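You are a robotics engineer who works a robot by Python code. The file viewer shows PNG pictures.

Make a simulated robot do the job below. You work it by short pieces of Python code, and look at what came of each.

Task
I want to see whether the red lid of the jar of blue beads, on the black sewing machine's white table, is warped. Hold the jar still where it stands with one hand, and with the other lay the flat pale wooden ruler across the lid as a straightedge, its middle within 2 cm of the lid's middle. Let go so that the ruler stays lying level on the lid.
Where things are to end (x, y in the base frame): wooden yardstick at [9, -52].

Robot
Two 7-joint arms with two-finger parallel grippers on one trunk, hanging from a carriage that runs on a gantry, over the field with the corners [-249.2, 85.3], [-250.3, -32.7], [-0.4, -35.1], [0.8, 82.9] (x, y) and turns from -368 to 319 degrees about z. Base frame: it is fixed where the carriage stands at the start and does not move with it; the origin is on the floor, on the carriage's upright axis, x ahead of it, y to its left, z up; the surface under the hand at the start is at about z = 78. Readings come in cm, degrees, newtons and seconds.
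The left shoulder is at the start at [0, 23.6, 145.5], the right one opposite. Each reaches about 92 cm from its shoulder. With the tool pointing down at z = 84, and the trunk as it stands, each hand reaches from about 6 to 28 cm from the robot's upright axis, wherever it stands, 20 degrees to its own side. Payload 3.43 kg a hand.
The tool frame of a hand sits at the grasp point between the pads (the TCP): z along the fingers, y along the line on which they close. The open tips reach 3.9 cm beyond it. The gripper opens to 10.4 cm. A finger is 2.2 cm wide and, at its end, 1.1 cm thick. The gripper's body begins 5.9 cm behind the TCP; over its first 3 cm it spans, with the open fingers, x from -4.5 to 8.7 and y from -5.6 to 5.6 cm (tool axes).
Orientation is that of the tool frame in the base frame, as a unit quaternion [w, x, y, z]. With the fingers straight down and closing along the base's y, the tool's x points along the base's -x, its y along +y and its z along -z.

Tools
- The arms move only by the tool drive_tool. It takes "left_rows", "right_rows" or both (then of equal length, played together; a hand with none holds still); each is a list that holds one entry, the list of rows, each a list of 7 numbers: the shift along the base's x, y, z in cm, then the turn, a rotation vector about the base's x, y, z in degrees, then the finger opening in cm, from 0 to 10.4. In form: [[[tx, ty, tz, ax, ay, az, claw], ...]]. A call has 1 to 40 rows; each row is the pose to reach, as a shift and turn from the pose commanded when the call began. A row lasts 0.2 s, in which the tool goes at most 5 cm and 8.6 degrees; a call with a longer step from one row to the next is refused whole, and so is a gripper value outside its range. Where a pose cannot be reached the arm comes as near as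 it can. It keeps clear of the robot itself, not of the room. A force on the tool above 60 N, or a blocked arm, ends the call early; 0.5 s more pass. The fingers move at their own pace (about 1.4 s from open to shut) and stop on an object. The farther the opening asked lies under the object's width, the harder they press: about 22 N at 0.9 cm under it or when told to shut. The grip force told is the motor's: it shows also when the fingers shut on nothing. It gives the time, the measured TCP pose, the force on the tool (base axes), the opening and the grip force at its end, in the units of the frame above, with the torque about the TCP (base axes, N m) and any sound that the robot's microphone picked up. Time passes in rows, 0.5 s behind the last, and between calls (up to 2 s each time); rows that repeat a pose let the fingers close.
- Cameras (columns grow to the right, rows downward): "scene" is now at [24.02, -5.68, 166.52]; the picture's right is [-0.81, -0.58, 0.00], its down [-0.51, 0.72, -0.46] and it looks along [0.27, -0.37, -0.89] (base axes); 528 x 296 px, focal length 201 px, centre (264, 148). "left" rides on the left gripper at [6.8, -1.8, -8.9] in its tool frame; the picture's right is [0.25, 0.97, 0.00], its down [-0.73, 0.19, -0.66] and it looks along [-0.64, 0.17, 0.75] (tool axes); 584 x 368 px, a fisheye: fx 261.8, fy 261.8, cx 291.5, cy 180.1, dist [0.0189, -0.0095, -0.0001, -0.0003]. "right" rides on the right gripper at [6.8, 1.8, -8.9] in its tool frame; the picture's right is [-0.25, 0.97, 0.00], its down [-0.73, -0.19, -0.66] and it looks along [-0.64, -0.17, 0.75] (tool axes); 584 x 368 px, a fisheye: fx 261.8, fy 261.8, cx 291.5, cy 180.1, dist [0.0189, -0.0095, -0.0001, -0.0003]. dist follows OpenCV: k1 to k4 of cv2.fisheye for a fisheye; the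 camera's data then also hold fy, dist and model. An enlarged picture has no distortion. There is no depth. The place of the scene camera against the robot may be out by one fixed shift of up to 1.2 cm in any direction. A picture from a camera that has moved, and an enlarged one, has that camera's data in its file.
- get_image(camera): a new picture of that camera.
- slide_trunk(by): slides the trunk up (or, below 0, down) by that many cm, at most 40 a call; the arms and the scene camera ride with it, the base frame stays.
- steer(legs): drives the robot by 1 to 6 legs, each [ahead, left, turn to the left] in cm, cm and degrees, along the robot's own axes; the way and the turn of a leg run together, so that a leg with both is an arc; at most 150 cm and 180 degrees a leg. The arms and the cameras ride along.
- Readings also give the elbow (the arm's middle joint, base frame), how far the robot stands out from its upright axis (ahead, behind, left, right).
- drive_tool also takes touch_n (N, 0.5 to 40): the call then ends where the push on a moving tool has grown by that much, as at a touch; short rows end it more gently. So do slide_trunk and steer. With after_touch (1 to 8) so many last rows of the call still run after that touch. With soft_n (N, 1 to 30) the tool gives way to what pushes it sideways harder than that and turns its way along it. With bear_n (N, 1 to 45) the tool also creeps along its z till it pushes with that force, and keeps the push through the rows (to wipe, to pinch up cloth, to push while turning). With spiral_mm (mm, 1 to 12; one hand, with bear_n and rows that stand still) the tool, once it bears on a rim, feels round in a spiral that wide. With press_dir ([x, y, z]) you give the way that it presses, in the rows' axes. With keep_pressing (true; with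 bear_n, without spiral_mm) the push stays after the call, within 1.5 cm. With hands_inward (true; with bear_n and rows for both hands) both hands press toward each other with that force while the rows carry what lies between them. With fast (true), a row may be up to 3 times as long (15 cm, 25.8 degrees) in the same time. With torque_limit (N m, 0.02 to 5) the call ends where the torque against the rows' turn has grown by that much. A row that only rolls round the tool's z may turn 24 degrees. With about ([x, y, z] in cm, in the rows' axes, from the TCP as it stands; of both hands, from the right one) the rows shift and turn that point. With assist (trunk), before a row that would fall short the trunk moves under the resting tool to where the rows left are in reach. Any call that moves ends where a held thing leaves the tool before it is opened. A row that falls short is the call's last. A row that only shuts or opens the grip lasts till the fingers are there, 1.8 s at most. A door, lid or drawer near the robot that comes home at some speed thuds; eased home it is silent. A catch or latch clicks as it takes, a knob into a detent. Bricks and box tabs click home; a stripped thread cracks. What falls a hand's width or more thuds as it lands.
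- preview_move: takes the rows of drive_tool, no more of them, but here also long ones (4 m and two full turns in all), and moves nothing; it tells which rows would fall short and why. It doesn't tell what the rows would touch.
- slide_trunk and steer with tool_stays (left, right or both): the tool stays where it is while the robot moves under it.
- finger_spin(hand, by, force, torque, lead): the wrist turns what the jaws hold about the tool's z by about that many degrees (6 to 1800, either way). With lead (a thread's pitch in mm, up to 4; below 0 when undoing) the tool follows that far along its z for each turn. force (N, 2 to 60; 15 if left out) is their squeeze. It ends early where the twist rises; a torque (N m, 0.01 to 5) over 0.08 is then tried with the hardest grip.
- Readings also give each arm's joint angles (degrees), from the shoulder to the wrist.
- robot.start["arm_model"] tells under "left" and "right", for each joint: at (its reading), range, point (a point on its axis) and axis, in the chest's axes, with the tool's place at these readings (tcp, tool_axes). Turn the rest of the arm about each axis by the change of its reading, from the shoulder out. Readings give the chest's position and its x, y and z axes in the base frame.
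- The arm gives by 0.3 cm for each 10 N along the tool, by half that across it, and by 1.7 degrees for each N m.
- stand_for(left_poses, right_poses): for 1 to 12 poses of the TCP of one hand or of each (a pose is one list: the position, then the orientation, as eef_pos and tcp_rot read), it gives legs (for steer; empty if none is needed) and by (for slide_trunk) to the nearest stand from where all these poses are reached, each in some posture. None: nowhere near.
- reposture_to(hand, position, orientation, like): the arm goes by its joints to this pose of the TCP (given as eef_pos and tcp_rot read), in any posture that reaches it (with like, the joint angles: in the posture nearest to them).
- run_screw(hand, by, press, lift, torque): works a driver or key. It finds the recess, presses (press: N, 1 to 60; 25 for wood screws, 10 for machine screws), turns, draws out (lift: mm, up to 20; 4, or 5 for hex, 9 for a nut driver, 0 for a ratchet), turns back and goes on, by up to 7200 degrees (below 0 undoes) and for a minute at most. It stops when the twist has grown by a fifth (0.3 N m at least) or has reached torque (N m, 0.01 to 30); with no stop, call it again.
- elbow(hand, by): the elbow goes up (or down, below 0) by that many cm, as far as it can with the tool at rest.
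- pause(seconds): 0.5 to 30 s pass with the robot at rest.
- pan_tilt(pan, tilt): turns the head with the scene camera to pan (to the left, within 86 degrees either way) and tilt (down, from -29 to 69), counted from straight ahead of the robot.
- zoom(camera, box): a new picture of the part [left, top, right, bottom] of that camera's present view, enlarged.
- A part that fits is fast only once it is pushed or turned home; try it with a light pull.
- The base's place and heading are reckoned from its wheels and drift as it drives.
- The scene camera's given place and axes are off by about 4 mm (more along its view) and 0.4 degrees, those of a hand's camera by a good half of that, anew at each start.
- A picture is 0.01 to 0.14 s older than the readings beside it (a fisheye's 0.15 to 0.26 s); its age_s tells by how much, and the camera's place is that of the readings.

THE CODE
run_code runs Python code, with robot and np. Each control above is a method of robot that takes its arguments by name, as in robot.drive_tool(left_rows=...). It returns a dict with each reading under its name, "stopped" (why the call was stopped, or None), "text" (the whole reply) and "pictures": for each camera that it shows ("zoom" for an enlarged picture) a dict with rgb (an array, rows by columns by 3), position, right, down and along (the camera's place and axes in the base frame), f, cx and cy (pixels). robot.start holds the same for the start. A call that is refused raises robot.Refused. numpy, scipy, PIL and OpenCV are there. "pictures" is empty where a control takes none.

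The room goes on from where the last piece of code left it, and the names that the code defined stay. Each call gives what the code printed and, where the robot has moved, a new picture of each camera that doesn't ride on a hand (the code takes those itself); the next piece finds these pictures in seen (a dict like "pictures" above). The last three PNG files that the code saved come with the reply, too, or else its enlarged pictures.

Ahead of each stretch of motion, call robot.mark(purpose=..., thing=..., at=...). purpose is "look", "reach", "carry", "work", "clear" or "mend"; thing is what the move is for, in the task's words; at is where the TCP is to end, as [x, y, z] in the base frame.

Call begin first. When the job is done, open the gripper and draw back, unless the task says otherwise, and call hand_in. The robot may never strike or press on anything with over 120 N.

Request:
begin()

```text
The code runs in /workdir/runs/start0.
time_s: 0.0
left_eef_pos: [32.49, -4.65, 107.49]
left_tcp_rot: [0.0, 0.0, 1.0, 0.0]
left_force: [-0.1, 0.0, -0.1]
left_torque: [0.0, 0.0, 0.0]
left_width: 10.4
left_grasp_force: 0.0
left_joint angles: [-41.0, -25.7, 65.6, 67.9, 52.4, -137.9, 93.4]
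left_elbow: [4.69, 19.57, 120.8]
right_eef_pos: [12.99, -62.68, 110.03]
right_tcp_rot: [0.0, 0.0, 1.0, 0.0]
right_force: [0.7, 0.2, 0.5]
right_torque: [-0.04, 0.01, 0.02]
right_width: 10.38
right_grasp_force: 0.0
right_joint angles: [71.6, -26.0, 60.7, 78.9, 117.9, 150.3, 46.3]
right_elbow: [1.55, -28.51, 120.21]
trunk travel left (down, up): [-46.9, 17.1]
robot x, y, heading: [0.19, 0.01, -0.2]
stands out: [38.2, 14.3, 36.9, 69.3]
chest position: [-0.03, 0.03, 145.49]
chest axes: [[1.0, 0.0, 0.0], [0.0, 1.0, 0.0], [0.0, 0.0, 1.0]]
head pan, tilt: [-54.6, 62.6]
at 0 s; pictures: scene
```

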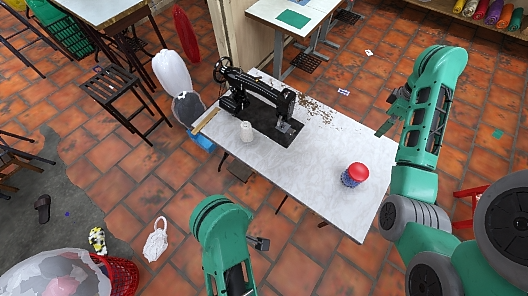

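```python
from PIL import Image
import json
s=robot.start
print({k:v for k,v in s.items() if k not in('pictures','text')})
p=s['pictures']['scene']
print({k:v for k,v in p.items() if k!='rgb'})
z1=robot.zoom(camera='scene',box=[170,40,420,260])
z2=robot.zoom(camera='scene',box=[180,90,260,150])
z3=robot.zoom(camera='scene',box=[320,145,390,200])
for i,z in enumerate([z1,z2,z3]):
    q=z['pictures']['zoom']; print({k:v for k,v in q.items() if k!='rgb'}, q['rgb'].shape)
    Image.fromarray(q['rgb']).save(f'z{i}.png')
```

```text
{'stopped': None, 'time_s': 0.0, 'left_eef_pos': [32.49, -4.65, 107.49], 'left_tcp_rot': [0.0, 0.0, 1.0, 0.0], 'left_force': [-0.1, 0.0, -0.1], 'left_torque': [0.0, 0.0, 0.0], 'left_width': 10.4, 'left_grasp_force': 0.0, 'left_joint angles': [-41.0, -25.7, 65.6, 67.9, 52.4, -137.9, 93.4], 'left_elbow': [4.69, 19.57, 120.8], 'right_eef_pos': [12.99, -62.68, 110.03], 'right_tcp_rot': [0.0, 0.0, 1.0, 0.0], 'right_force': [0.7, 0.2, 0.5], 'right_torque': [-0.04, 0.01, 0.02], 'right_width': 10.38, 'right_grasp_force': 0.0, 'right_joint angles': [71.6, -26.0, 60.7, 78.9, 117.9, 150.3, 46.3], 'right_elbow': [1.55, -28.51, 120.21], 'trunk travel left (down, up)': [-46.9, 17.1], 'robot x, y, heading': [0.19, 0.01, -0.2], 'stands out': [38.2, 14.3, 36.9, 69.3], 'chest position': [-0.03, 0.03, 145.49], 'chest axes': [[1.0, 0.0, 0.0], [0.0, 1.0, 0.0], [0.0, 0.0, 1.0]], 'head pan, tilt': [-54.6, 62.6], 'arm_model': {'left': {'at': [-41.01, -25.73, 65.62, 67.94, 52.39, -137.87, 93.41], 'range': [[-107.0, 107.0], [-66.0, 124.0], [-26.0, 95.0], [2.0, 147.0], [-164.0, 164.0], [-164.0, 164.0], [-172.0, 172.0]], 'point': [[0.0, 23.59, 10.28], [0.0, 23.59, 0.0], [-5.3, 28.2, -14.56], [4.7, 19.5, -24.56], [14.22, 11.22, -24.45], [32.62, -4.78, -16.6], [32.62, -4.78, -23.6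]], 'axis': [[0.0, 0.0, 1.0], [-0.6562, -0.7546, 0.0], [-0.6562, -0.7546, 0.0], [-0.6562, -0.7546, 0.0], [-0.7183, 0.6247, -0.3062], [-0.8646, 0.0515, 0.4998], [-0.0004, 0.0, 1.0]], 'slides': [False, False, False, False, False, False, False], 'tcp': [32.63, -4.78, -38.05], 'tool_axes': [[-1.0, 0.0001, -0.0004], [0.0001, 1.0, 0.0], [0.0004, 0.0, -1.0]]}, 'right': {'at': [71.62, -25.96, 60.7, 78.93, 117.9, 150.34, 46.27], 'range': [[-107.0, 107.0], [-66.0, 124.0], [-26.0, 95.0], [2.0, 147.0], [-164.0, 164.0], [-164.0, 164.0], [-172.0, 172.0]], 'point': [[0.0, -23.59, 10.28], [0.0, -23.59, 0.0], [-2.23, -16.87, -14.54], [1.65, -28.54, -25.69], [5.6, -40.45, -24.29], [13.0, -62.7, -14.01], [13.0, -62.7, -21.01]], 'axis': [[0.0, 0.0, -1.0], [-0.949, -0.3153, 0.0], [-0.949, -0.3153, 0.0], [-0.949, -0.3153, 0.0], [0.2888, -0.8692, 0.4014], [0.6258, -0.5985, -0.5001], [0.0001, 0.0, -1.0]], 'slides': [False, False, False, False, False, False, False], 'tcp': [13.0, -62.7, -35.45], 'tool_axes': [[-1.0, -0.0001, -0.0001], [-0.0001, 1.0, 0.0], [0.0001, 0.0, -1.0]]}}}
{'position': array([ 24.02,  -5.68, 166.52]), 'right': array([-0.815 , -0.5794,  0.    ]), 'down': array([-0.5146,  0.7239, -0.4595]), 'along': array([ 0.2663, -0.3745, -0.8882]), 'f': 200.9, 'cx': 264.0, 'cy': 148.0, 'age_s': 0.028}
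{'position': array([ 24.02,  -5.68, 166.52]), 'right': array([-0.815 , -0.5794,  0.    ]), 'down': array([-0.5146,  0.7239, -0.4595]), 'along': array([ 0.2663, -0.3745, -0.8882]), 'f': 270.3, 'cx': 222.3, 'cy': 145.3, 'age_s': 0.028} (296, 528, 3)
{'position': array([ 24.02,  -5.68, 166.52]), 'right': array([-0.815 , -0.5794,  0.    ]), 'down': array([-0.5146,  0.7239, -0.4595]), 'along': array([ 0.2663, -0.3745, -0.8882]), 'f': 991.3, 'cx': 481.1, 'cy': 286.1, 'age_s': 0.028} (296, 528, 3)
{'position': array([ 24.02,  -5.68, 166.52]), 'right': array([-0.815 , -0.5794,  0.    ]), 'down': array([-0.5146,  0.7239, -0.4595]), 'along': array([ 0.2663, -0.3745, -0.8882]), 'f': 1081.4, 'cx': -225.7, 'cy': 16.1, 'age_s': 0.028} (296, 528, 3)
at 0 s; pictures: z0.png, z1.png, z2.png
```

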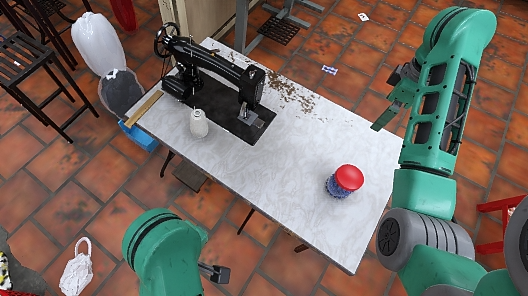

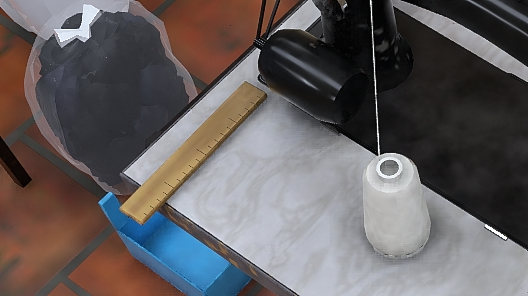

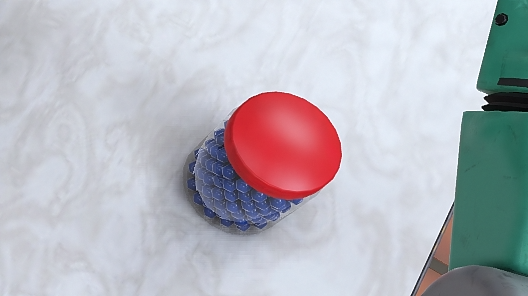

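```python
import cv2
from scipy.spatial.transform import Rotation as Rot
Z=[z['pictures']['zoom'] for z in (z1,z2,z3)]
def ray(p,u,v):
    if 'dist' in p and p.get('dist') is not None:
        K=np.array([[p['f'],0,p['cx']],[0,p.get('fy',p['f']),p['cy']],[0,0,1]])
        x,y=cv2.fisheye.undistortPoints(np.array([[[u,v]]],float),K,np.array(p['dist'],float))[0,0]
    else:
        x,y=(u-p['cx'])/p['f'],(v-p['cy'])/p['f']
    d=np.array(p['right'])*x+np.array(p['down'])*y+np.array(p['along'])
    return np.array(p['position'],float),d/np.linalg.norm(d)
def onz(p,u,v,z):
    o,d=ray(p,u,v); return o+d*(z-o[2])/d[2]
def proj(p,X):
    X=np.atleast_2d(np.array(X,float))-p['position']
    c=np.stack([X@p['right'],X@p['down'],X@p['along']],1)
    if 'dist' in p and p.get('dist') is not None:
        K=np.array([[p['f'],0,p['cx']],[0,p.get('fy',p['f']),p['cy']],[0,0,1]])
        return cv2.fisheye.projectPoints(c[None],np.zeros(3),np.zeros(3),K,np.array(p['dist'],float))[0][0]
    return c[:,:2]/c[:,2:]*p['f']+[p['cx'],p['cy']]
np.set_printoptions(precision=2,suppress=True)
for n,uv in dict(A=(120,209),B=(141,223),C=(267,94),D=(246,82),tabcorner=(121,174),edge=(300,295),edge2=(305,0),spool=(396,235)).items():
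    print(n,onz(Z[1],*uv,78.5 if len(n)==1 else 78))
for uv in [(354,274),(404,140),(209,38),(125,114)]: print(onz(Z[0],*uv,78))
for z in (78,86,88,90,92): print(z,onz(Z[2],286,141,z),onz(Z[2],231,187,z))
L=robot.get_image(camera='left')['pictures']['left'];R=robot.get_image(camera='right')['pictures']['right']
print({k:v for k,v in L.items() if k!='rgb'});print({k:v for k,v in R.items() if k!='rgb'})
Image.fromarray(L['rgb']).save('L.png');Image.fromarray(R['rgb']).save('R.png')
```

```text
A [ 86.3  -28.37  78.5 ]
B [ 83.32 -28.41  78.5 ]
C [ 83.72 -48.6   78.5 ]
D [ 86.75 -48.51  78.5 ]
tabcorner [ 89.71 -31.71  78.  ]
edge [ 64.75 -31.69  78.  ]
edge2 [ 89.58 -61.97  78.  ]
spool [ 61.17 -42.75  78.  ]
[ -6.03 -30.64  78.  ]
[ -3.31 -84.03  78.  ]
[ 88.07 -85.11  78.  ]
[ 89.67 -32.16  78.  ]
78 [  7.21 -58.82  78.  ] [  9.35 -52.19  78.  ]
86 [  8.73 -54.02  86.  ] [ 10.68 -47.98  86.  ]
88 [  9.11 -52.82  88.  ] [ 11.01 -46.93  88.  ]
90 [  9.49 -51.62  90.  ] [ 11.34 -45.88  90.  ]
92 [  9.87 -50.41  92.  ] [ 11.67 -44.83  92.  ]
{'position': array([ 25.77,  -6.66, 116.35]), 'right': array([-0.25,  0.97, -0.  ]), 'down': array([0.73, 0.19, 0.66]), 'along': array([ 0.64,  0.17, -0.75]), 'f': 261.8, 'cx': 291.5, 'cy': 180.1, 'fy': 261.8, 'dist': array([ 0.02, -0.01, -0.  , -0.  ]), 'model': 'fisheye', 'age_s': 0.227}
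{'position': array([  6.26, -60.85, 118.92]), 'right': array([ 0.25,  0.97, -0.  ]), 'down': array([ 0.73, -0.19,  0.66]), 'along': array([ 0.64, -0.17, -0.75]), 'f': 261.8, 'cx': 291.5, 'cy': 180.1, 'fy': 261.8, 'dist': array([ 0.02, -0.01, -0.  , -0.  ]), 'model': 'fisheye', 'age_s': 0.187}
at 0 s; pictures: L.png, R.png
```

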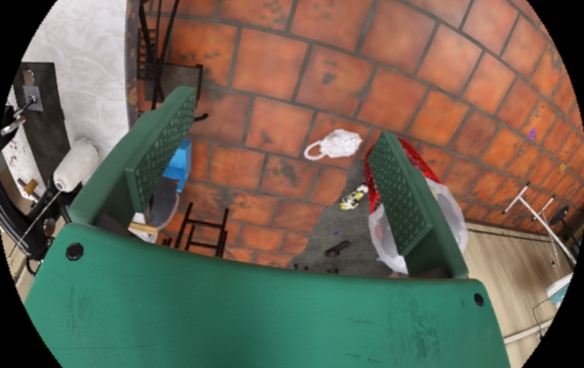

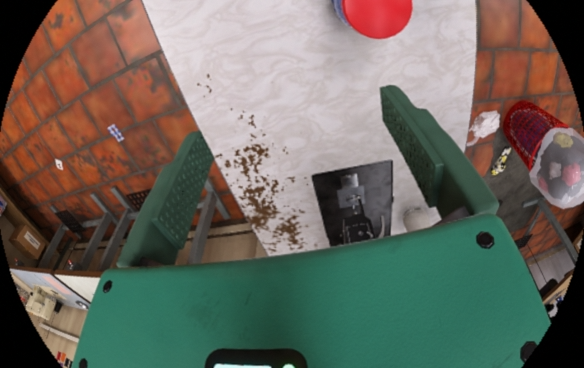

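```python
def zoom(cam,box,name=None,scale=2):
    q=robot.zoom(camera=cam,box=[float(b) for b in box])['pictures']['zoom']
    if name:
        im=Image.fromarray(q['rgb']); im.resize((im.width*scale,im.height*scale),Image.BICUBIC).save(name)
    return q
J1=zoom('scene',[332,154,378,194],'j1.png')
J2=zoom('right',[320,0,430,70],'j2.png')
R1=zoom('scene',[186,116,214,140],'r1.png')
for q in (J1,J2,R1): print({k:v for k,v in q.items() if k!='rgb'},q['rgb'].shape)
```

```text
{'position': array([ 24.02,  -5.68, 166.52]), 'right': array([-0.81, -0.58,  0.  ]), 'down': array([-0.51,  0.72, -0.46]), 'along': array([ 0.27, -0.37, -0.89]), 'f': 1486.9, 'cx': -409.4, 'cy': -44.4, 'age_s': 0.028} (296, 528, 3)
{'position': array([  6.26, -60.85, 118.92]), 'right': array([ 0.25,  0.97, -0.  ]), 'down': array([ 0.73, -0.19,  0.66]), 'along': array([ 0.64, -0.17, -0.75]), 'f': 985.4, 'cx': -114.6, 'cy': 966.2, 'age_s': 0.187} (584, 584, 3)
{'position': array([ 24.02,  -5.68, 166.52]), 'right': array([-0.81, -0.58,  0.  ]), 'down': array([-0.51,  0.72, -0.46]), 'along': array([ 0.27, -0.37, -0.89]), 'f': 2478.2, 'cx': 1053.3, 'cy': 394.7, 'age_s': 0.028} (296, 528, 3)
at 0 s; pictures: j1.png, j2.png, r1.png
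```

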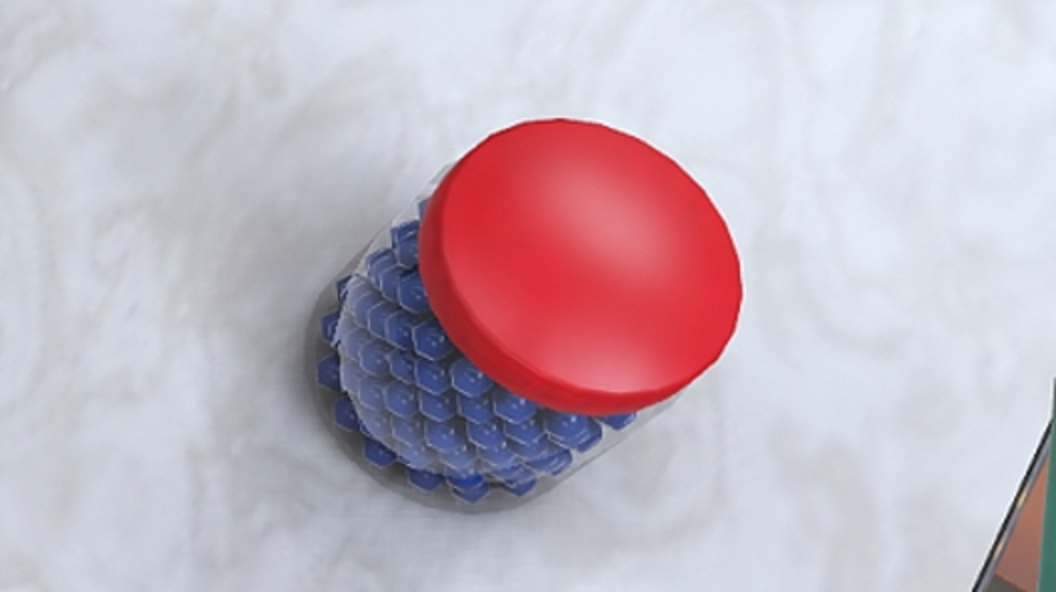

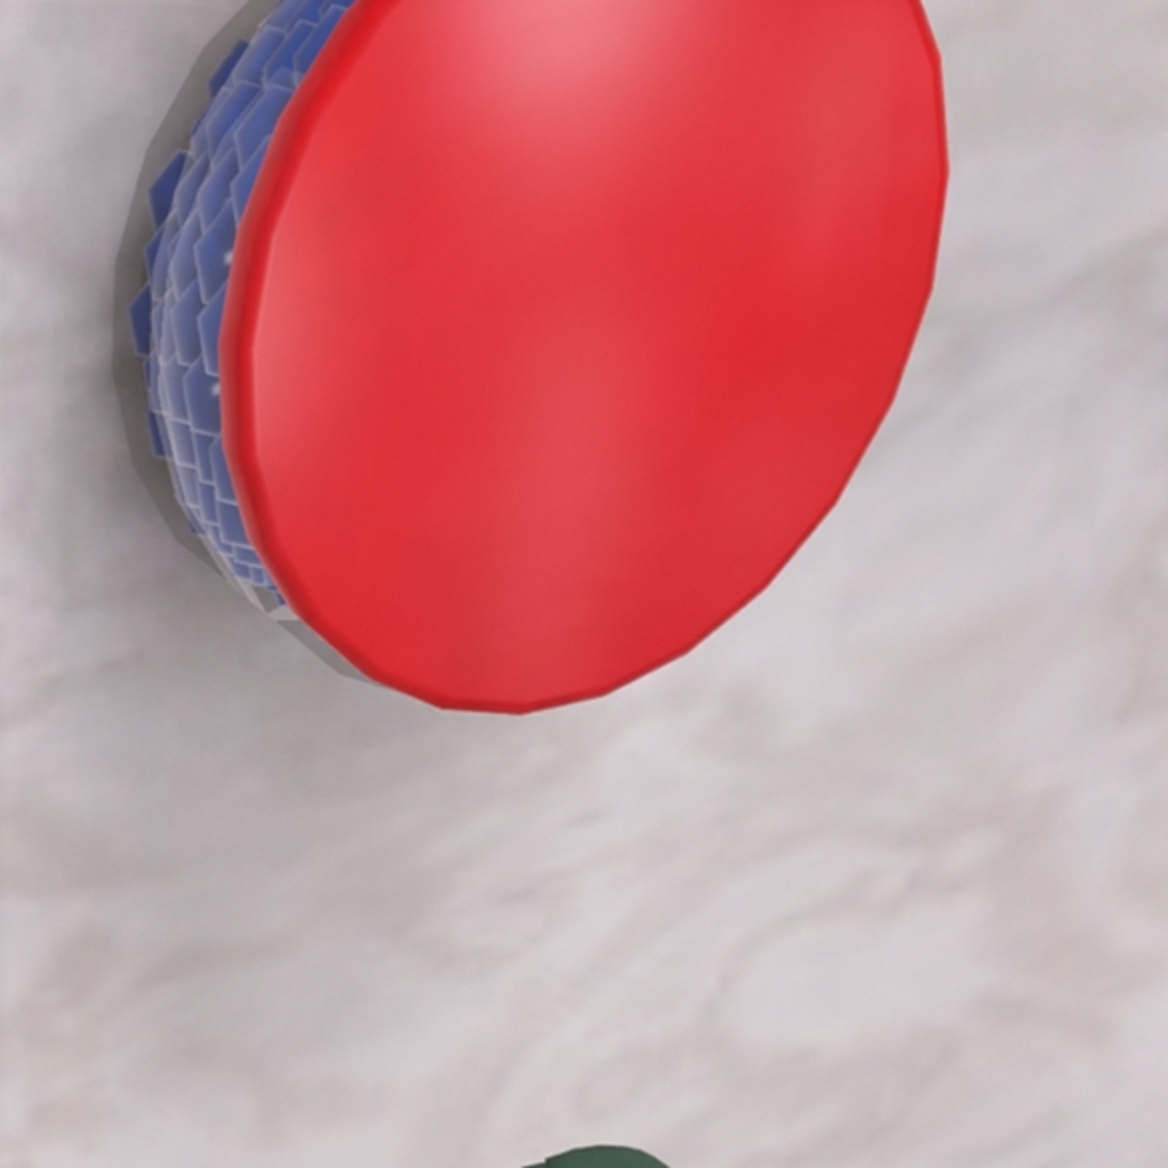

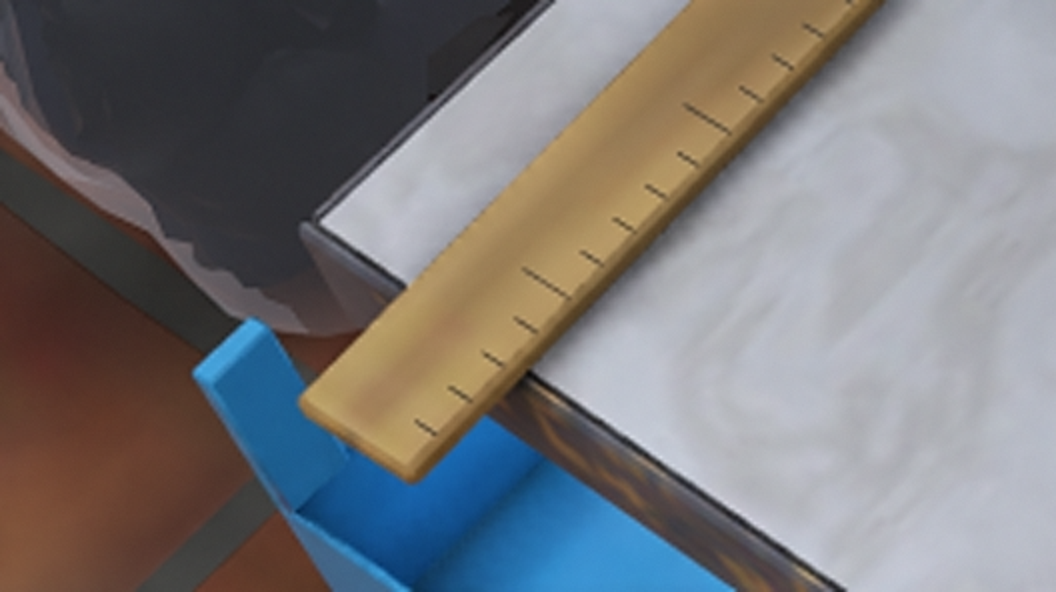

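```python
from scipy.optimize import least_squares
top1=np.array([(480,143),(520,124),(560,118),(600,123),(650,146),(700,186),(730,230),(743,285),(735,325),(715,358),(680,383),(630,393),(560,382),(500,345),(455,290),(438,230),(450,178)])/2
top2=np.array([(920,0),(941,60),(948,170),(932,290),(893,403),(836,503),(766,587),(688,652),(605,695),(521,713),(443,706),(330,625),(265,470),(250,350),(268,230),(315,110)])/2
def circ(P):
    A=np.c_[2*P[:,:2],np.ones(len(P))];b=(P[:,:2]**2).sum(1);x=np.linalg.lstsq(A,b,rcond=None)[0]
    r=np.sqrt(x[2]+x[0]**2+x[1]**2);return np.array([x[0],x[1],r,np.std(np.linalg.norm(P[:,:2]-x[:2],axis=1))])
for z in (87,88,88.5,89,89.5,90,91):
    print(z,circ(np.array([onz(J1,*uv,z) for uv in top1])),circ(np.array([onz(J2,*uv,z) for uv in top2])))
bot1=np.array([(318,300),(305,345),(310,390),(332,437),(370,478),(420,506),(470,514),(515,505)])/2
bot2=np.array([(205,45),(150,140),(118,255),(112,370),(135,470),(175,530)])/2
for z in (77,78,79):
    print(z,circ(np.array([onz(J1,*uv,z) for uv in bot1])),circ(np.array([onz(J2,*uv,z) for uv in bot2])))
for n,uv in dict(A=(300,400),B=(411,469),B2=(413,484),t1=(437,436),t5=(570,298),t10=(731,132),l=(690,0),r=(862,0)).items(): print(n,onz(R1,uv[0]/2,uv[1]/2,78.6))
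for uv in [(413,484),(525,375),(840,590),(310,222),(885,0)]: print(onz(R1,uv[0]/2,uv[1]/2,78))
```

```text
87 [  8.9  -53.48   4.18   0.03] [  9.85 -51.19   4.21   0.04]
88 [  9.09 -52.88   4.13   0.03] [  9.74 -51.49   4.08   0.04]
88.5 [  9.18 -52.58   4.1    0.03] [  9.68 -51.64   4.01   0.04]
89 [  9.28 -52.28   4.07   0.03] [  9.62 -51.8    3.95   0.04]
89.5 [  9.37 -51.98   4.05   0.03] [  9.57 -51.95   3.88   0.04]
90 [  9.47 -51.68   4.02   0.03] [  9.51 -52.1    3.81   0.03]
91 [  9.66 -51.08   3.97   0.03] [  9.4  -52.4    3.68   0.03]
77 [  9.04 -52.93   4.32   0.03] [  9.69 -51.53   4.32   0.02]
78 [  9.21 -52.4    4.27   0.03] [  9.6  -51.75   4.22   0.02]
79 [  9.38 -51.87   4.23   0.03] [  9.52 -51.97   4.11   0.02]
A [ 86.32 -28.4   78.6 ]
B [ 83.25 -28.53  78.6 ]
B2 [ 82.96 -28.29  78.6 ]
t1 [ 83.38 -29.42  78.6 ]
t5 [ 83.49 -33.5   78.6 ]
t10 [ 83.62 -38.6   78.6 ]
l [ 86.72 -40.65  78.6 ]
r [ 83.67 -42.82  78.6 ]
[ 83.37 -28.44  78.  ]
[ 83.33 -31.74  78.  ]
[ 74.43 -31.69  78.  ]
[ 89.77 -31.88  78.  ]
[ 83.66 -43.37  78.  ]
at 0 s; pictures: none, as the robot has not moved
```

```python
AM=s['arm_model']
def fk(hand,q):
    m=AM[hand];Rm=np.eye(3);t=np.zeros(3);pts=[]
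    for i in range(7):
        p0=np.array(m['point'][i]);a=np.array(m['axis'][i]);a=a/np.linalg.norm(a)
        pts.append(Rm@p0+t)
        r=Rot.from_rotvec(a*np.radians(q[i]-m['at'][i])).as_matrix()
        t=t+Rm@(p0-r@p0);Rm=Rm@r
    return Rm@np.array(m['tcp'])+t,Rm@np.array(m['tool_axes']).T,np.array(pts)
def quat(M): q=Rot.from_matrix(M).as_quat(); return [float(q[3]),*map(float,q[:3])]
def mat(q): return Rot.from_quat([*q[1:],q[0]]).as_matrix()
def Rz(a): return Rot.from_euler('z',a,degrees=True).as_matrix()
def oriL(tilt,yaw=0):
    t=np.radians(tilt);z=np.array([0,-np.sin(t),-np.cos(t)]);x=np.array([0,np.cos(t),-np.sin(t)])
    return Rz(yaw)@np.c_[x,np.cross(z,x),z]
def oriR(tilt,az):
    t=np.radians(tilt);z=np.array([np.cos(t),0,-np.sin(t)]);x=np.array([np.sin(t),0,np.cos(t)])
    return Rz(az)@np.c_[x,np.cross(z,x),z]
JAR=np.array([9.6,-51.7])
ML=oriL(25,1); pg=np.array([84.9,-30,77.3])-3.9*ML[:,2]
print(pg)
print(robot.stand_for(left_poses=[[*map(float,pg),*quat(ML)]])['text'])
ML2=oriL(25,-30); pp=np.r_[JAR,88.2]+Rz(-30)@[0,8.4,0]-3.9*ML2[:,2]
MR=oriR(15,-30); pr=np.r_[JAR,83]-1.5*MR[:,2]
print(robot.stand_for(left_poses=[[*map(float,pg),*quat(ML)],[*map(float,pp),*quat(ML2)]],right_poses=[[*map(float,pr),*quat(MR)]]*2)['text'])
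# sewing machine & spool
for n,uv,z in [('bed1',(253,146),78),('bed2',(277,114),78),('head top',(254,68),104),('head top',(254,68),108),('wheel',(166,40),98),('spooltop',(198,113),87)]: print(n,onz(Z[0],*uv,z))
M1=zoom('scene',[205,45,315,155],'m1.png')
M2=zoom('left',[0,50,200,290],'m2.png',1)
```

```text
[ 84.87 -28.35  80.83]
legs: [[-0.15, -15.0, 0.0], [0.0, 0.0, -90.0]]
by: -40.0
legs: [[-0.22, -22.5, 0.0], [0.0, 0.0, -60.0]]
by: -30.0
bed1 [ 41.18 -49.32  78.  ]
bed2 [ 41.08 -66.7   78.  ]
head top [ 50.28 -59.33 104.  ]
head top [ 48.6 -55.9 108. ]
wheel [ 85.52 -57.45  98.  ]
spooltop [ 62.29 -44.7   87.  ]
at 0 s; pictures: scene, m1.png, m2.png
```

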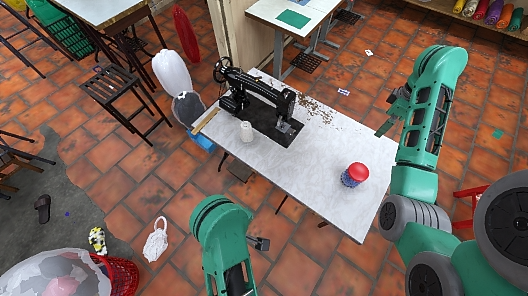

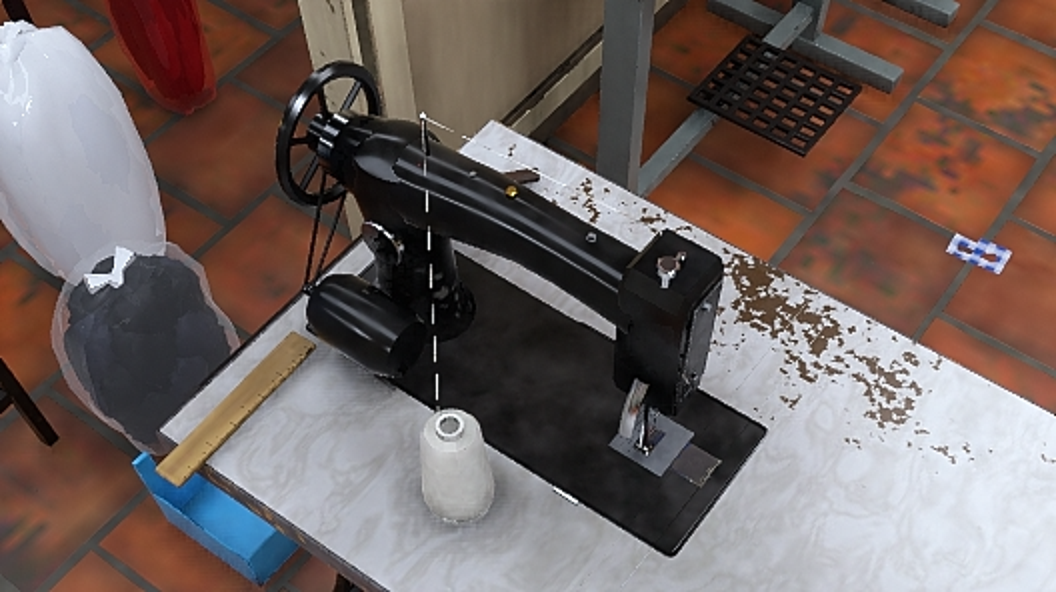

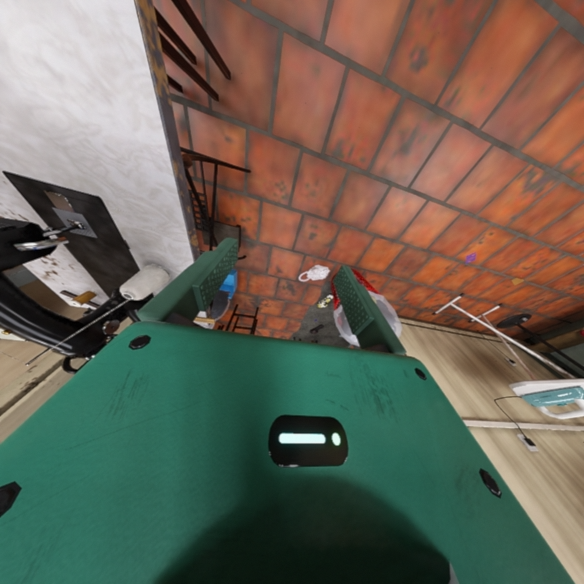

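```python
def tri(*obs):
    A=np.zeros((3,3));b=np.zeros(3);rs=[]
    for p,u,v in obs:
        o,d=ray(p,u,v);P=np.eye(3)-np.outer(d,d);A+=P;b+=P@o;rs.append((o,P))
    X=np.linalg.solve(A,b);return X,np.array([np.linalg.norm(P@(X-o)) for o,P in rs])
print('thread top',tri((M1,211.5,58),(M2,27,363)))
print('spool top',tri((M1,224.5,213),(M2,126,296)))
print('bed corner',tri((M1,337,278),(M2,88,221)))
print('bed corner2',tri((M1,383,215),(M2,3,171)))
def ik(hand,P,M,q0,base,w=0.02):
    bx,by,h,cz=base;B=Rz(h);p=B.T@(np.array(P)-[bx,by,cz]);Mm=B.T@M
    rg=np.array(AM[hand]['range'],float);q0=np.clip(q0,rg[:,0]+.01,rg[:,1]-.01)
    def f(q):
        t,Rm,_=fk(hand,q);return np.r_[t-p,np.degrees(Rot.from_matrix(Rm@Mm.T).as_rotvec())*.5,w*.1*(q-q0)]
    r=least_squares(f,q0,bounds=(rg[:,0],rg[:,1]),max_nfev=60)
    pts=fk(hand,r.x)[2]@B.T+[bx,by,cz]
    return r.x,np.linalg.norm(r.fun[:6]),pts
qL0=np.array(AM['left']['at']);qR0=np.array(AM['right']['at'])
from scipy.spatial.transform import Slerp
def follow(hand,q,way,n=8,verbose=True):
    # way: list of (P,M,base)
    worst=0
    for (P0,M0,b0),(P1,M1_,b1) in zip(way[:-1],way[1:]):
        sl=Slerp([0,1],Rot.from_matrix([M0,M1_]));es=[]
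        for t in np.linspace(0,1,n+1)[1:]:
            q,e,pts=ik(hand,np.array(P0)*(1-t)+np.array(P1)*t,sl(t).as_matrix(),q,np.array(b0)*(1-t)+np.array(b1)*t);es.append(e)
        if verbose: print('  ',hand,np.array(P1),'err',round(max(es),2),'q',q.round(0),'elbow',pts[3].round(0),'wrist',pts[5].round(0))
    return q
for (y0,h,lo,hi) in [(-15,-75,120,138),(-20,-60,118,138),(-12,-90,120,138)]:
    print(y0,h,lo,hi)
    b=lambda z:(0,y0,h,z);B=Rz(h);o=np.array([0,y0,0])
    D=B@mat([0,0,1,0])
    follow('left',qL0,[(B@s['left_eef_pos']+o,D,b(145.5)),(pg-8*ML[:,2]+[0,0,145.5-lo],ML,b(145.5)),(pg-8*ML[:,2],ML,b(lo)),(pg,ML,b(lo)),(pg+[-15,14,5],ML,b(lo)),(pg+[-15,14,5+hi-lo],ML,b(hi)),(pp+[0,0,5],ML2,b(hi)),(pp,ML2,b(hi))])
    follow('right',qR0,[(B@s['right_eef_pos']+o+[0,0,hi-145.5],D,b(hi)),(pr-12*MR[:,2],MR,b(hi)),(pr,MR,b(hi))])
```

```text
thread top (array([ 75.72, -60.09, 102.89]), array([0., 0.]))
spool top (array([ 61.08, -43.22,  89.72]), array([0.12, 0.12]))
bed corner (array([ 40.87, -43.83,  87.7 ]), array([1.84, 1.84]))
bed corner2 (array([ 41.33, -67.07,  77.16]), array([0.07, 0.07]))
-15 -75 120 138
   left [ 84.81 -24.97 113.59] err 0.0 q [  69.   34.   25.   46.   69. -125.  -33.] elbow [ 48. -12. 127.] wrist [ 85. -16. 133.]
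   left [ 84.81 -24.97  88.09] err 0.0 q [  69.   34.   25.   46.   69. -125.  -33.] elbow [ 48. -12. 102.] wrist [ 85. -16. 108.]
   left [ 84.87 -28.35  80.83] err 0.0 q [  65.   37.   16.   42.   60. -110.  -42.] elbow [ 47. -13. 100.] wrist [ 85. -19. 100.]
   left [ 69.87 -14.35  85.83] err 0.0 q [  79.   -7.   46.   75.   87. -148.  -23.] elbow [34. -8. 94.] wrist [ 70.  -5. 105.]
   left [ 69.87 -14.35 103.83] err 0.0 q [  79.   -7.   46.   75.   87. -148.  -23.] elbow [ 34.  -8. 112.] wrist [ 70.  -5. 123.]
   left [ 14.62 -43.    96.73] err 0.0 q [-23. -43.  31. 118.  40. -99.   9.] elbow [ 24.   2. 110.] wrist [ 19. -35. 116.]
   left [ 14.62 -43.    91.73] err 0.0 q [-23. -41.  26. 114.  36. -90.   4.] elbow [ 24.   2. 109.] wrist [ 19. -35. 111.]
   right [ -1.69 -45.18  86.49] err 11.85 q [107. -60. -13. 116. 164. 144. 148.] elbow [  5. -22. 121.] wrist [-17. -21.  91.]
   right [  8.35 -50.98  83.39] err 17.59 q [107. -60. -13. 104. 164. 138. 144.] elbow [  6. -22. 122.] wrist [-10. -22.  87.]
-20 -60 118 138
   left [ 84.81 -24.97 115.59] err 0.0 q [  53.   43.   21.   39.   67. -123.  -35.] elbow [ 47. -11. 130.] wrist [ 85. -16. 135.]
   left [ 84.81 -24.97  88.09] err 0.0 q [  53.   43.   21.   39.   67. -123.  -35.] elbow [ 47. -11. 102.] wrist [ 85. -16. 108.]
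   left [ 84.87 -28.35  80.83] err 0.0 q [  50.   46.   12.   36.   59. -108.  -44.] elbow [ 47. -13. 101.] wrist [ 85. -19. 100.]
   left [ 69.87 -14.35  85.83] err 0.0 q [  63.   -2.   47.   69.   88. -149.  -20.] elbow [34. -7. 93.] wrist [ 70.  -5. 105.]
   left [ 69.87 -14.35 105.83] err 0.0 q [  63.   -2.   47.   69.   88. -149.  -20.] elbow [ 34.  -7. 113.] wrist [ 70.  -5. 125.]
   left [ 14.62 -43.    96.73] err 0.0 q [ -33.  -42.   32.  117.   42. -101.    5.] elbow [ 21.   2. 109.] wrist [ 19. -35. 116.]
   left [ 14.62 -43.    91.73] err 0.0 q [-33. -41.  27. 113.  39. -91.  -1.] elbow [ 21.   3. 109.] wrist [ 19. -35. 111.]
   right [ -1.69 -45.18  86.49] err 4.69 q [107. -53. -13. 117. 164. 151. 153.] elbow [  5. -26. 118.] wrist [-21. -32.  92.]
   right [  8.35 -50.98  83.39] err 12.34 q [107. -54. -13. 108. 164. 148. 147.] elbow [  6. -26. 119.] wrist [-15. -31.  88.]
-12 -90 120 138
   left [ 84.81 -24.97 113.59] err 0.0 q [  86.   31.   26.   49.   72. -129.  -33.] elbow [ 48. -14. 126.] wrist [ 85. -16. 133.]
   left [ 84.81 -24.97  88.09] err 0.0 q [  86.   31.   26.   49.   72. -129.  -33.] elbow [ 48. -14. 101.] wrist [ 85. -16. 108.]
   left [ 84.87 -28.35  80.83] err 0.0 q [  83.   33.   18.   46.   63. -114.  -42.] elbow [ 47. -15.  99.] wrist [ 85. -19. 100.]
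   left [ 69.87 -14.35  85.83] err 0.0 q [  98.   -9.   48.   75.   90. -152.  -23.] elbow [ 34. -10.  94.] wrist [ 70.  -5. 105.]
   left [ 69.87 -14.35 103.83] err 0.0 q [  98.   -9.   48.   75.   90. -152.  -23.] elbow [ 34. -10. 112.] wrist [ 70.  -5. 123.]
   left [ 14.62 -43.    96.73] err 0.0 q [-11. -48.  28. 124.  37. -96.  10.] elbow [ 26.   2. 111.] wrist [ 19. -35. 116.]
   left [ 14.62 -43.    91.73] err 0.0 q [-11. -46.  24. 119.  34. -87.   6.] elbow [ 26.   2. 110.] wrist [ 19. -35. 111.]
   right [ -1.69 -45.18  86.49] err 17.0 q [107. -62. -22. 117. 164. 132. 144.] elbow [  5. -21. 125.] wrist [-11. -16.  91.]
   right [  8.35 -50.98  83.39] err 20.03 q [107. -65. -13.  98. 164. 123. 143.] elbow [  5. -21. 124.] wrist [ -4. -18.  87.]
at 0 s; pictures: none, as the robot has not moved
```

```python
rng=np.random.default_rng(0)
def sols(hand,P,M,base,n=14):
    rg=np.array(AM[hand]['range'],float);out={}
    for i in range(n):
        q0=rg[:,0]+rng.random(7)*(rg[:,1]-rg[:,0]);q0[:4]=[0,-20,30,80]
        q,e,pts=ik(hand,P,M,q0,base)
        if e<.1: out[(np.sign(q[5]),round(q[4]/180),round(q[6]/180))]=(q.round(0),pts[3].round(0))
    return out
for base in [(0,-15,-75,135),(0,-20,-60,135),(0,-12,-90,135)]:
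  for az in (0,-30,-60):
    for tilt in (15,30):
        M=oriR(tilt,az);P=np.r_[JAR,83]-1.5*M[:,2]
        print(base,az,tilt,list(sols('right',P,M,base,8).values()))
```

```text
(0, -15, -75, 135) 0 15 [(array([ -3., -28.,  35.,  64., 104., -80.,  97.]), array([-23., -19., 105.])), (array([  -4.,  -23.,   24.,   71., -122.,   81., -127.]), array([-24., -19., 104.]))]
(0, -15, -75, 135) 0 30 [(array([  -7.,  -39.,   54.,   60., -137.,   75., -114.]), array([-24., -19., 108.])), (array([ -7., -24.,  22.,  84.,  83., -78., 116.]), array([-24., -18., 104.]))]
(0, -15, -75, 135) -30 15 [(array([-19., -29.,   5.,  95., 102., -29.,  85.]), array([-29., -12., 105.])), (array([ -19.,  -47.,   42.,   71.,  -83.,   30., -121.]), array([-28., -13., 107.])), (array([ -19.,  -31.,    8.,   93.,  -92.,   29., -110.]), array([-29., -12., 105.]))]
(0, -15, -75, 135) -30 30 [(array([-21., -52.,  51.,  75.,  62., -29., 124.]), array([-28., -14., 109.])), (array([ -21.,  -34.,   16.,   98., -144.,   34.,  -62.]), array([-29., -12., 105.]))]
(0, -15, -75, 135) -60 15 [(array([-47., -56.,  67.,  50.,  61.,  38., 112.]), array([-29., -18., 111.])), (array([-47., -41.,  31.,  78., -87., -36., -64.]), array([-31., -17., 106.]))]
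(0, -15, -75, 135) -60 30 [(array([-44., -36.,  21.,  94., 120.,  38.,  51.]), array([-31., -16., 105.])), (array([-44., -66.,  84.,  46., -66., -30., -84.]), array([-28., -18., 114.])), (array([-44., -56.,  62.,  66., -53., -33., -97.]), array([-30., -17., 110.]))]
(0, -20, -60, 135) 0 15 [(array([  8., -41.,  22.,  87., 105., -77.,  94.]), array([-25., -20., 106.])), (array([   8.,  -44.,   28.,   83., -118.,   76., -129.]), array([-25., -21., 107.]))]
(0, -20, -60, 135) 0 30 [(array([   3.,  -39.,   15.,  102., -137.,   71., -107.]), array([-27., -20., 106.])), (array([  3., -59.,  51.,  79.,  84., -68., 104.]), array([-26., -21., 110.]))]
(0, -20, -60, 135) -30 15 [(array([-21., -54.,  25.,  92., 148., -17.,  37.]), array([-34., -21., 110.])), (array([ -21.,  -43.,    3.,  105.,  -46.,   15., -145.]), array([-35., -20., 108.]))]
(0, -20, -60, 135) -30 30 [(array([-22., -66.,  44.,  90.,  43., -12., 140.]), array([-34., -21., 112.])), (array([ -22.,  -56.,   27.,  101., -153.,   15.,  -38.]), array([-35., -21., 110.]))]
(0, -20, -60, 135) -60 15 [(array([-58., -45.,  22.,  90., -70., -64., -55.]), array([-35., -31., 107.])), (array([-58., -44.,  20.,  91.,  75.,  64.,  90.]), array([-35., -31., 107.]))]
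(0, -20, -60, 135) -60 30 [(array([-52., -44.,  16., 104., -47., -59., -81.]), array([-36., -30., 107.])), (array([-52., -45.,  19., 102., 101.,  59.,  68.]), array([-36., -30., 107.]))]
(0, -12, -90, 135) 0 15 [(array([-16.,  -2.,  14.,  61., 104., -84., 101.]), array([-22., -18., 104.])), (array([ -16.,   -2.,   14.,   61., -125.,   84., -128.]), array([-22., -18., 104.]))]
(0, -12, -90, 135) 0 30 [(array([-19., -12.,  31.,  60.,  85., -81., 113.]), array([-22., -17., 105.])), (array([ -19.,   -7.,   20.,   68., -142.,   82., -112.]), array([-22., -17., 104.]))]
(0, -12, -90, 135) -30 15 [(array([-26., -20.,  15.,  78.,  98., -38.,  92.]), array([-25.,  -9., 103.])), (array([ -26.,  -22.,   19.,   75., -101.,   38., -108.]), array([-25.,  -9., 104.])), (array([-26., -38.,  59.,  43., 112., -39.,  76.]), array([-24., -12., 109.]))]
(0, -12, -90, 135) -30 30 [(array([-28., -23.,  22.,  82.,  61., -42., 130.]), array([-25.,  -9., 104.])), (array([ -28.,  -29.,   34.,   74., -139.,   41.,  -74.]), array([-25., -10., 105.]))]
(0, -12, -90, 135) -60 15 [(array([-47., -25.,  19.,  78.,  79.,  19.,  96.]), array([-27.,  -9., 104.])), (array([-47., -25.,  20.,  78., -92., -19., -74.]), array([-27.,  -9., 104.])), (array([-47., -22.,  13.,  82., -89., -19., -77.]), array([-27.,  -9., 103.]))]
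(0, -12, -90, 135) -60 30 [(array([-46., -23.,  17.,  88., 140.,  30.,  30.]), array([-27.,  -9., 104.])), (array([ -46.,  -22.,   16.,   89.,  -25.,  -31., -135.]), array([-27.,  -9., 104.]))]
at 0 s; pictures: none, as the robot has not moved
```

```python
y0,h,lo,hi=-20,-62,119,136
b=lambda z:(-0.3,y0,h,z);B=Rz(h);o=np.array([-0.3,y0,0]);D=B@mat([0,0,1,0])
AZ=-50
ML2=oriL(25,AZ); pp=np.r_[JAR,88.2]+Rz(AZ)@[0,8.4,0]-3.9*ML2[:,2]
MR=oriR(20,AZ); pr=np.r_[JAR,82.7]-1.5*MR[:,2]
wl=[(B@s['left_eef_pos']+o,D,b(145.5)),(pg-8*ML[:,2]+[0,0,145.5-lo],ML,b(145.5)),(pg-8*ML[:,2],ML,b(lo)),(pg,ML,b(lo)),(pg+[-3,6,3],ML,b(lo)),(pg+[-3,6,3+hi-lo],ML,b(hi)),(pp+[0,0,4],ML2,b(hi)),(pp,ML2,b(hi))]
follow('left',qL0,wl)
Pr0=B@s['right_eef_pos']+o+[0,0,hi-145.5]
print(np.degrees(Rot.from_matrix(MR@D.T).as_rotvec()))
wr=[(Pr0*(1-t)+(pr-11*MR[:,2])*t,oriR(90-70*t,(h-180)*(1-t)+AZ*t),b(hi)) for t in np.linspace(0,1,5)]+[(pr,MR,b(hi))]
follow('right',qR0,wr,n=4)
def relrow(hand,P,M,base,w):
    bx,by,h_,cz=base;B=Rz(h_);p=B.T@(np.array(P)-[bx,by,cz])+s['chest position']
    return [*map(float,p-s[hand+'_eef_pos']),*map(float,np.degrees(Rot.from_matrix(B.T@M@mat(s[hand+'_tcp_rot']).T).as_rotvec())),w]
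lr=[relrow('left',*w,6) for w in wl[1:]];rr=[relrow('right',*w,10.4) for w in wr]
lr=lr[:-1]+[lr[-2]]*5+[lr[-1]]; rr=[rr[0]]*5+rr+[rr[-1]]
print(len(lr),len(rr))
print(robot.preview_move(left_rows=[lr],right_rows=[rr])['text'])
```

```text
left [ 84.81 -24.97 114.59] err 0.0 q [  56.   42.   21.   40.   67. -122.  -36.] elbow [ 47. -12. 129.] wrist [ 85. -16. 134.]
   left [ 84.81 -24.97  88.09] err 0.0 q [  56.   42.   21.   40.   67. -122.  -36.] elbow [ 47. -12. 103.] wrist [ 85. -16. 108.]
   left [ 84.87 -28.35  80.83] err 0.0 q [  53.   46.   11.   36.   59. -107.  -45.] elbow [ 47. -13. 102.] wrist [ 85. -19. 100.]
   left [ 81.87 -22.35  83.83] err 0.0 q [  58.   31.   24.   47.   68. -123.  -38.] elbow [ 44. -11.  99.] wrist [ 82. -13. 103.]
   left [ 81.87 -22.35 100.83] err 0.0 q [  58.   31.   24.   47.   68. -123.  -38.] elbow [ 44. -11. 116.] wrist [ 82. -13. 120.]
   left [ 17.3  -45.24  95.73] err 0.0 q [ -21.  -36.   35.  110.   59. -115.  -15.] elbow [ 20.  -3. 107.] wrist [ 24. -39. 115.]
   left [ 17.3  -45.24  91.73] err 0.0 q [ -21.  -35.   31.  107.   55. -108.  -20.] elbow [ 20.  -2. 106.] wrist [ 24. -39. 111.]
[  54.78  -81.22 -139.15]
   right [-36.65 -56.35  97.14] err 0.0 q [ 47. -54.  56. 104. 114. 131.  32.] elbow [-18. -23. 111.] wrist [-30. -58. 118.]
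   right [-23.75 -51.8   93.75] err 0.0 q [ -1. -66.  27. 130. 111. 106.  51.] elbow [-32. -12. 114.] wrist [-14. -45. 111.]
   right [-10.85 -47.25  90.36] err 0.0 q [-65. -63.  17. 124.  93. 112.  70.] elbow [-45. -32. 115.] wrist [ -8. -30. 103.]
   right [  2.05 -42.7   86.98] err 0.0 q [-82. -55.  10. 112.  80.  76.  86.] elbow [-42. -39. 113.] wrist [-11. -27.  94.]
   right [  8.69 -50.62  83.21] err 0.0 q [-48. -42.  10. 100.  83.  39.  90.] elbow [-37. -27. 108.] wrist [ -4. -35.  91.]
12 12
right hand would fall short: row 10, 11, 12 (row 10: joint 5 at its end (1 is at the shoulder); short by 5.9 cm and 133.0 degrees; another posture of the arm reaches the last pose; with assist the robot looks for a place from which the rows are in reach)
at 0 s; pictures: scene
```

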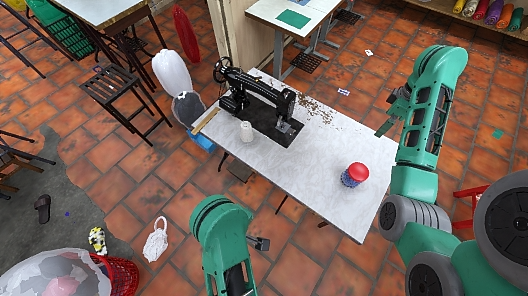

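```python
def unwrap(rows):
    prev=np.zeros(3)
    for r in rows:
        v=np.array(r[3:6]);n=np.linalg.norm(v)
        if n>1e-6:
            alt=v*(n-360)/n
            if np.linalg.norm(alt-prev)<np.linalg.norm(v-prev): v=alt
        r[3:6]=map(float,v);prev=v
    return rows
y0,h,lo,hi=-16,-68,119,136
b=lambda z:(-0.3,y0,h,z);B=Rz(h);o=np.array([-0.3,y0,0]);D=B@mat([0,0,1,0])
AZ=-60
ML2=oriL(25,AZ); pp=np.r_[JAR,88.2]+Rz(AZ)@[0,8.4,0]-3.9*ML2[:,2]
MR=oriR(20,AZ); pr=np.r_[JAR,82.7]-1.5*MR[:,2]
wl=[(B@s['left_eef_pos']+o,D,b(145.5)),(pg-8*ML[:,2]+[0,0,145.5-lo],ML,b(145.5)),(pg-8*ML[:,2],ML,b(lo)),(pg,ML,b(lo)),(pg+[-3,6,3],ML,b(lo)),(pg+[-3,6,3+hi-lo],ML,b(hi)),(pp+[0,0,4],ML2,b(hi)),(pp,ML2,b(hi))]
follow('left',qL0,wl)
Pr0=B@s['right_eef_pos']+o+[0,0,hi-145.5]
wr=[(Pr0*(1-t)+(pr-10*MR[:,2])*t,oriR(90-70*t,(h-180)*(1-t)+AZ*t),b(hi)) for t in np.linspace(0,1,5)]+[(pr,MR,b(hi))]
follow('right',qR0,wr,n=4)
lr=[relrow('left',*w,6) for w in wl[1:]];rr=unwrap([relrow('right',*w,10.4) for w in wr])
lr=lr[:-1]+[lr[-2]]*5+[lr[-1]]; rr=[rr[0]]*5+rr+[rr[-1]]
print(robot.preview_move(left_rows=[lr],right_rows=[rr])['text'])
```

```text
left [ 84.81 -24.97 114.59] err 0.0 q [  60.   39.   23.   42.   67. -123.  -34.] elbow [ 48. -11. 129.] wrist [ 85. -16. 134.]
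   left [ 84.81 -24.97  88.09] err 0.0 q [  60.   39.   23.   42.   67. -123.  -34.] elbow [ 48. -11. 102.] wrist [ 85. -16. 108.]
   left [ 84.87 -28.35  80.83] err 0.0 q [  57.   43.   14.   38.   59. -108.  -43.] elbow [ 48. -12. 101.] wrist [ 85. -19. 100.]
   left [ 81.87 -22.35  83.83] err 0.0 q [  62.   28.   25.   50.   68. -123.  -35.] elbow [44. -9. 98.] wrist [ 82. -13. 103.]
   left [ 81.87 -22.35 100.83] err 0.0 q [  62.   28.   25.   50.   68. -123.  -35.] elbow [ 44.  -9. 115.] wrist [ 82. -13. 120.]
   left [ 18.3  -46.68  95.73] err 0.0 q [ -15.  -28.   37.  101.   65. -122.  -20.] elbow [ 21.  -6. 106.] wrist [ 26. -42. 115.]
   left [ 18.3  -46.68  91.73] err 0.0 q [ -15.  -27.   32.   99.   61. -114.  -26.] elbow [ 21.  -5. 106.] wrist [ 26. -42. 111.]
   right [-39.11 -49.23  97.06] err 0.0 q [ 44. -53.  57. 103. 113. 133.  35.] elbow [-19. -17. 110.] wrist [-33. -52. 118.]
   right [-24.68 -46.93  93.58] err 0.0 q [ -5. -66.  38. 120. 108. 113.  52.] elbow [-31.  -8. 113.] wrist [-14. -42. 111.]
   right [-10.24 -44.64  90.11] err 0.0 q [-56. -62.  30. 113.  93. 108.  66.] elbow [-41. -21. 113.] wrist [ -5. -28. 103.]
   right [  4.2  -42.34  86.63] err 0.0 q [-68. -53.  22. 101.  83.  65.  83.] elbow [-40. -25. 110.] wrist [ -6. -25.  94.]
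   right [  8.9  -50.48  83.21] err 0.0 q [-47. -39.  21.  88.  86.  42.  86.] elbow [-33. -21. 107.] wrist [ -1. -33.  91.]
every row is in reach
at 0 s; pictures: scene
```

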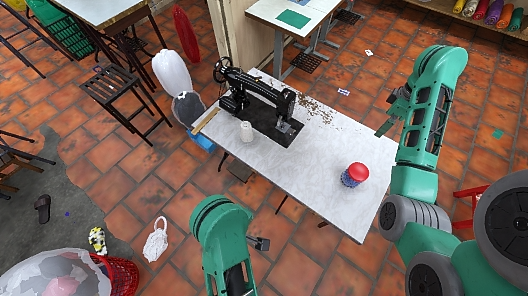

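```python
robot.mark(purpose='reach',thing='wooden ruler',at=[float(v) for v in pg])
st=robot.steer(legs=[[-0.5,-16,0],[0,0,-67.8]])
print(st['text'])
```

```text
time_s: 4.3
left_eef_pos: [6.91, -47.93, 107.56]
left_tcp_rot: [0.0, 0.564, 0.826, 0.0]
left_force: [0.3, -0.5, 0.1]
left_torque: [-0.01, -0.02, 0.01]
left_width: 10.4
left_grasp_force: 0.1
left_joint angles: [-41.0, -25.7, 65.6, 67.9, 52.4, -137.9, 93.4]
left_elbow: [19.37, -13.04, 120.95]
right_eef_pos: [-54.14, -50.63, 109.99]
right_tcp_rot: [0.0, 0.563, 0.826, 0.0]
right_force: [-0.7, 0.0, 0.3]
right_torque: [-0.04, -0.01, -0.02]
right_width: 10.38
right_grasp_force: 0.1
right_joint angles: [71.7, -26.0, 60.7, 79.0, 118.0, 150.3, 46.3]
right_elbow: [-26.48, -27.66, 119.72]
trunk travel left (down, up): [-46.9, 17.1]
robot x, y, heading: [-0.72, -15.81, -68.5]
stands out: [38.2, 14.3, 36.9, 69.3]
chest position: [-0.54, -15.75, 145.55]
chest axes: [[0.3644, -0.9312, -0.0001], [0.9312, 0.3644, -0.0001], [0.0001, -0.0001, 1.0]]
head pan, tilt: [-54.6, 62.6]
at 4 s; pictures: scene
```

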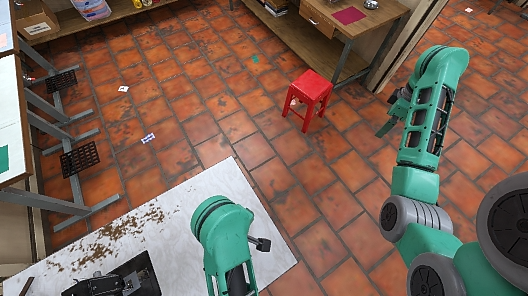

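```python
def pic(cam,name=None,scale=2):
    q=robot.get_image(camera=cam)['pictures'][cam]
    if name:
        im=Image.fromarray(q['rgb']); im.resize((im.width*scale,im.height*scale),Image.BICUBIC).save(name)
    return q
robot.mark(purpose='look',thing='wooden ruler and jar of blue beads',at=st['left_eef_pos'])
st=robot.pan_tilt(pan=35,tilt=64)
L2=pic('left','L2.png');R2=pic('right','R2.png',1);S2=pic('scene','S2.png')
print({k:v for k,v in S2.items() if k!='rgb'})
print(proj(S2,[[85,-28.4,78.6],[9.6,-51.7,89]]),proj(L2,[9.6,-51.7,89]))
```

```text
{'position': array([ 12.42, -38.09, 166.36]), 'right': array([-0.55, -0.83,  0.  ]), 'down': array([-0.75,  0.5 , -0.44]), 'along': array([ 0.36, -0.24, -0.9 ]), 'f': 200.9, 'cx': 264.0, 'cy': 148.0, 'age_s': 0.036}
[[169.82 126.46]
 [300.06 229.72]] [[291.43  97.43]]
at 6 s; pictures: scene, L2.png, R2.png, S2.png
```

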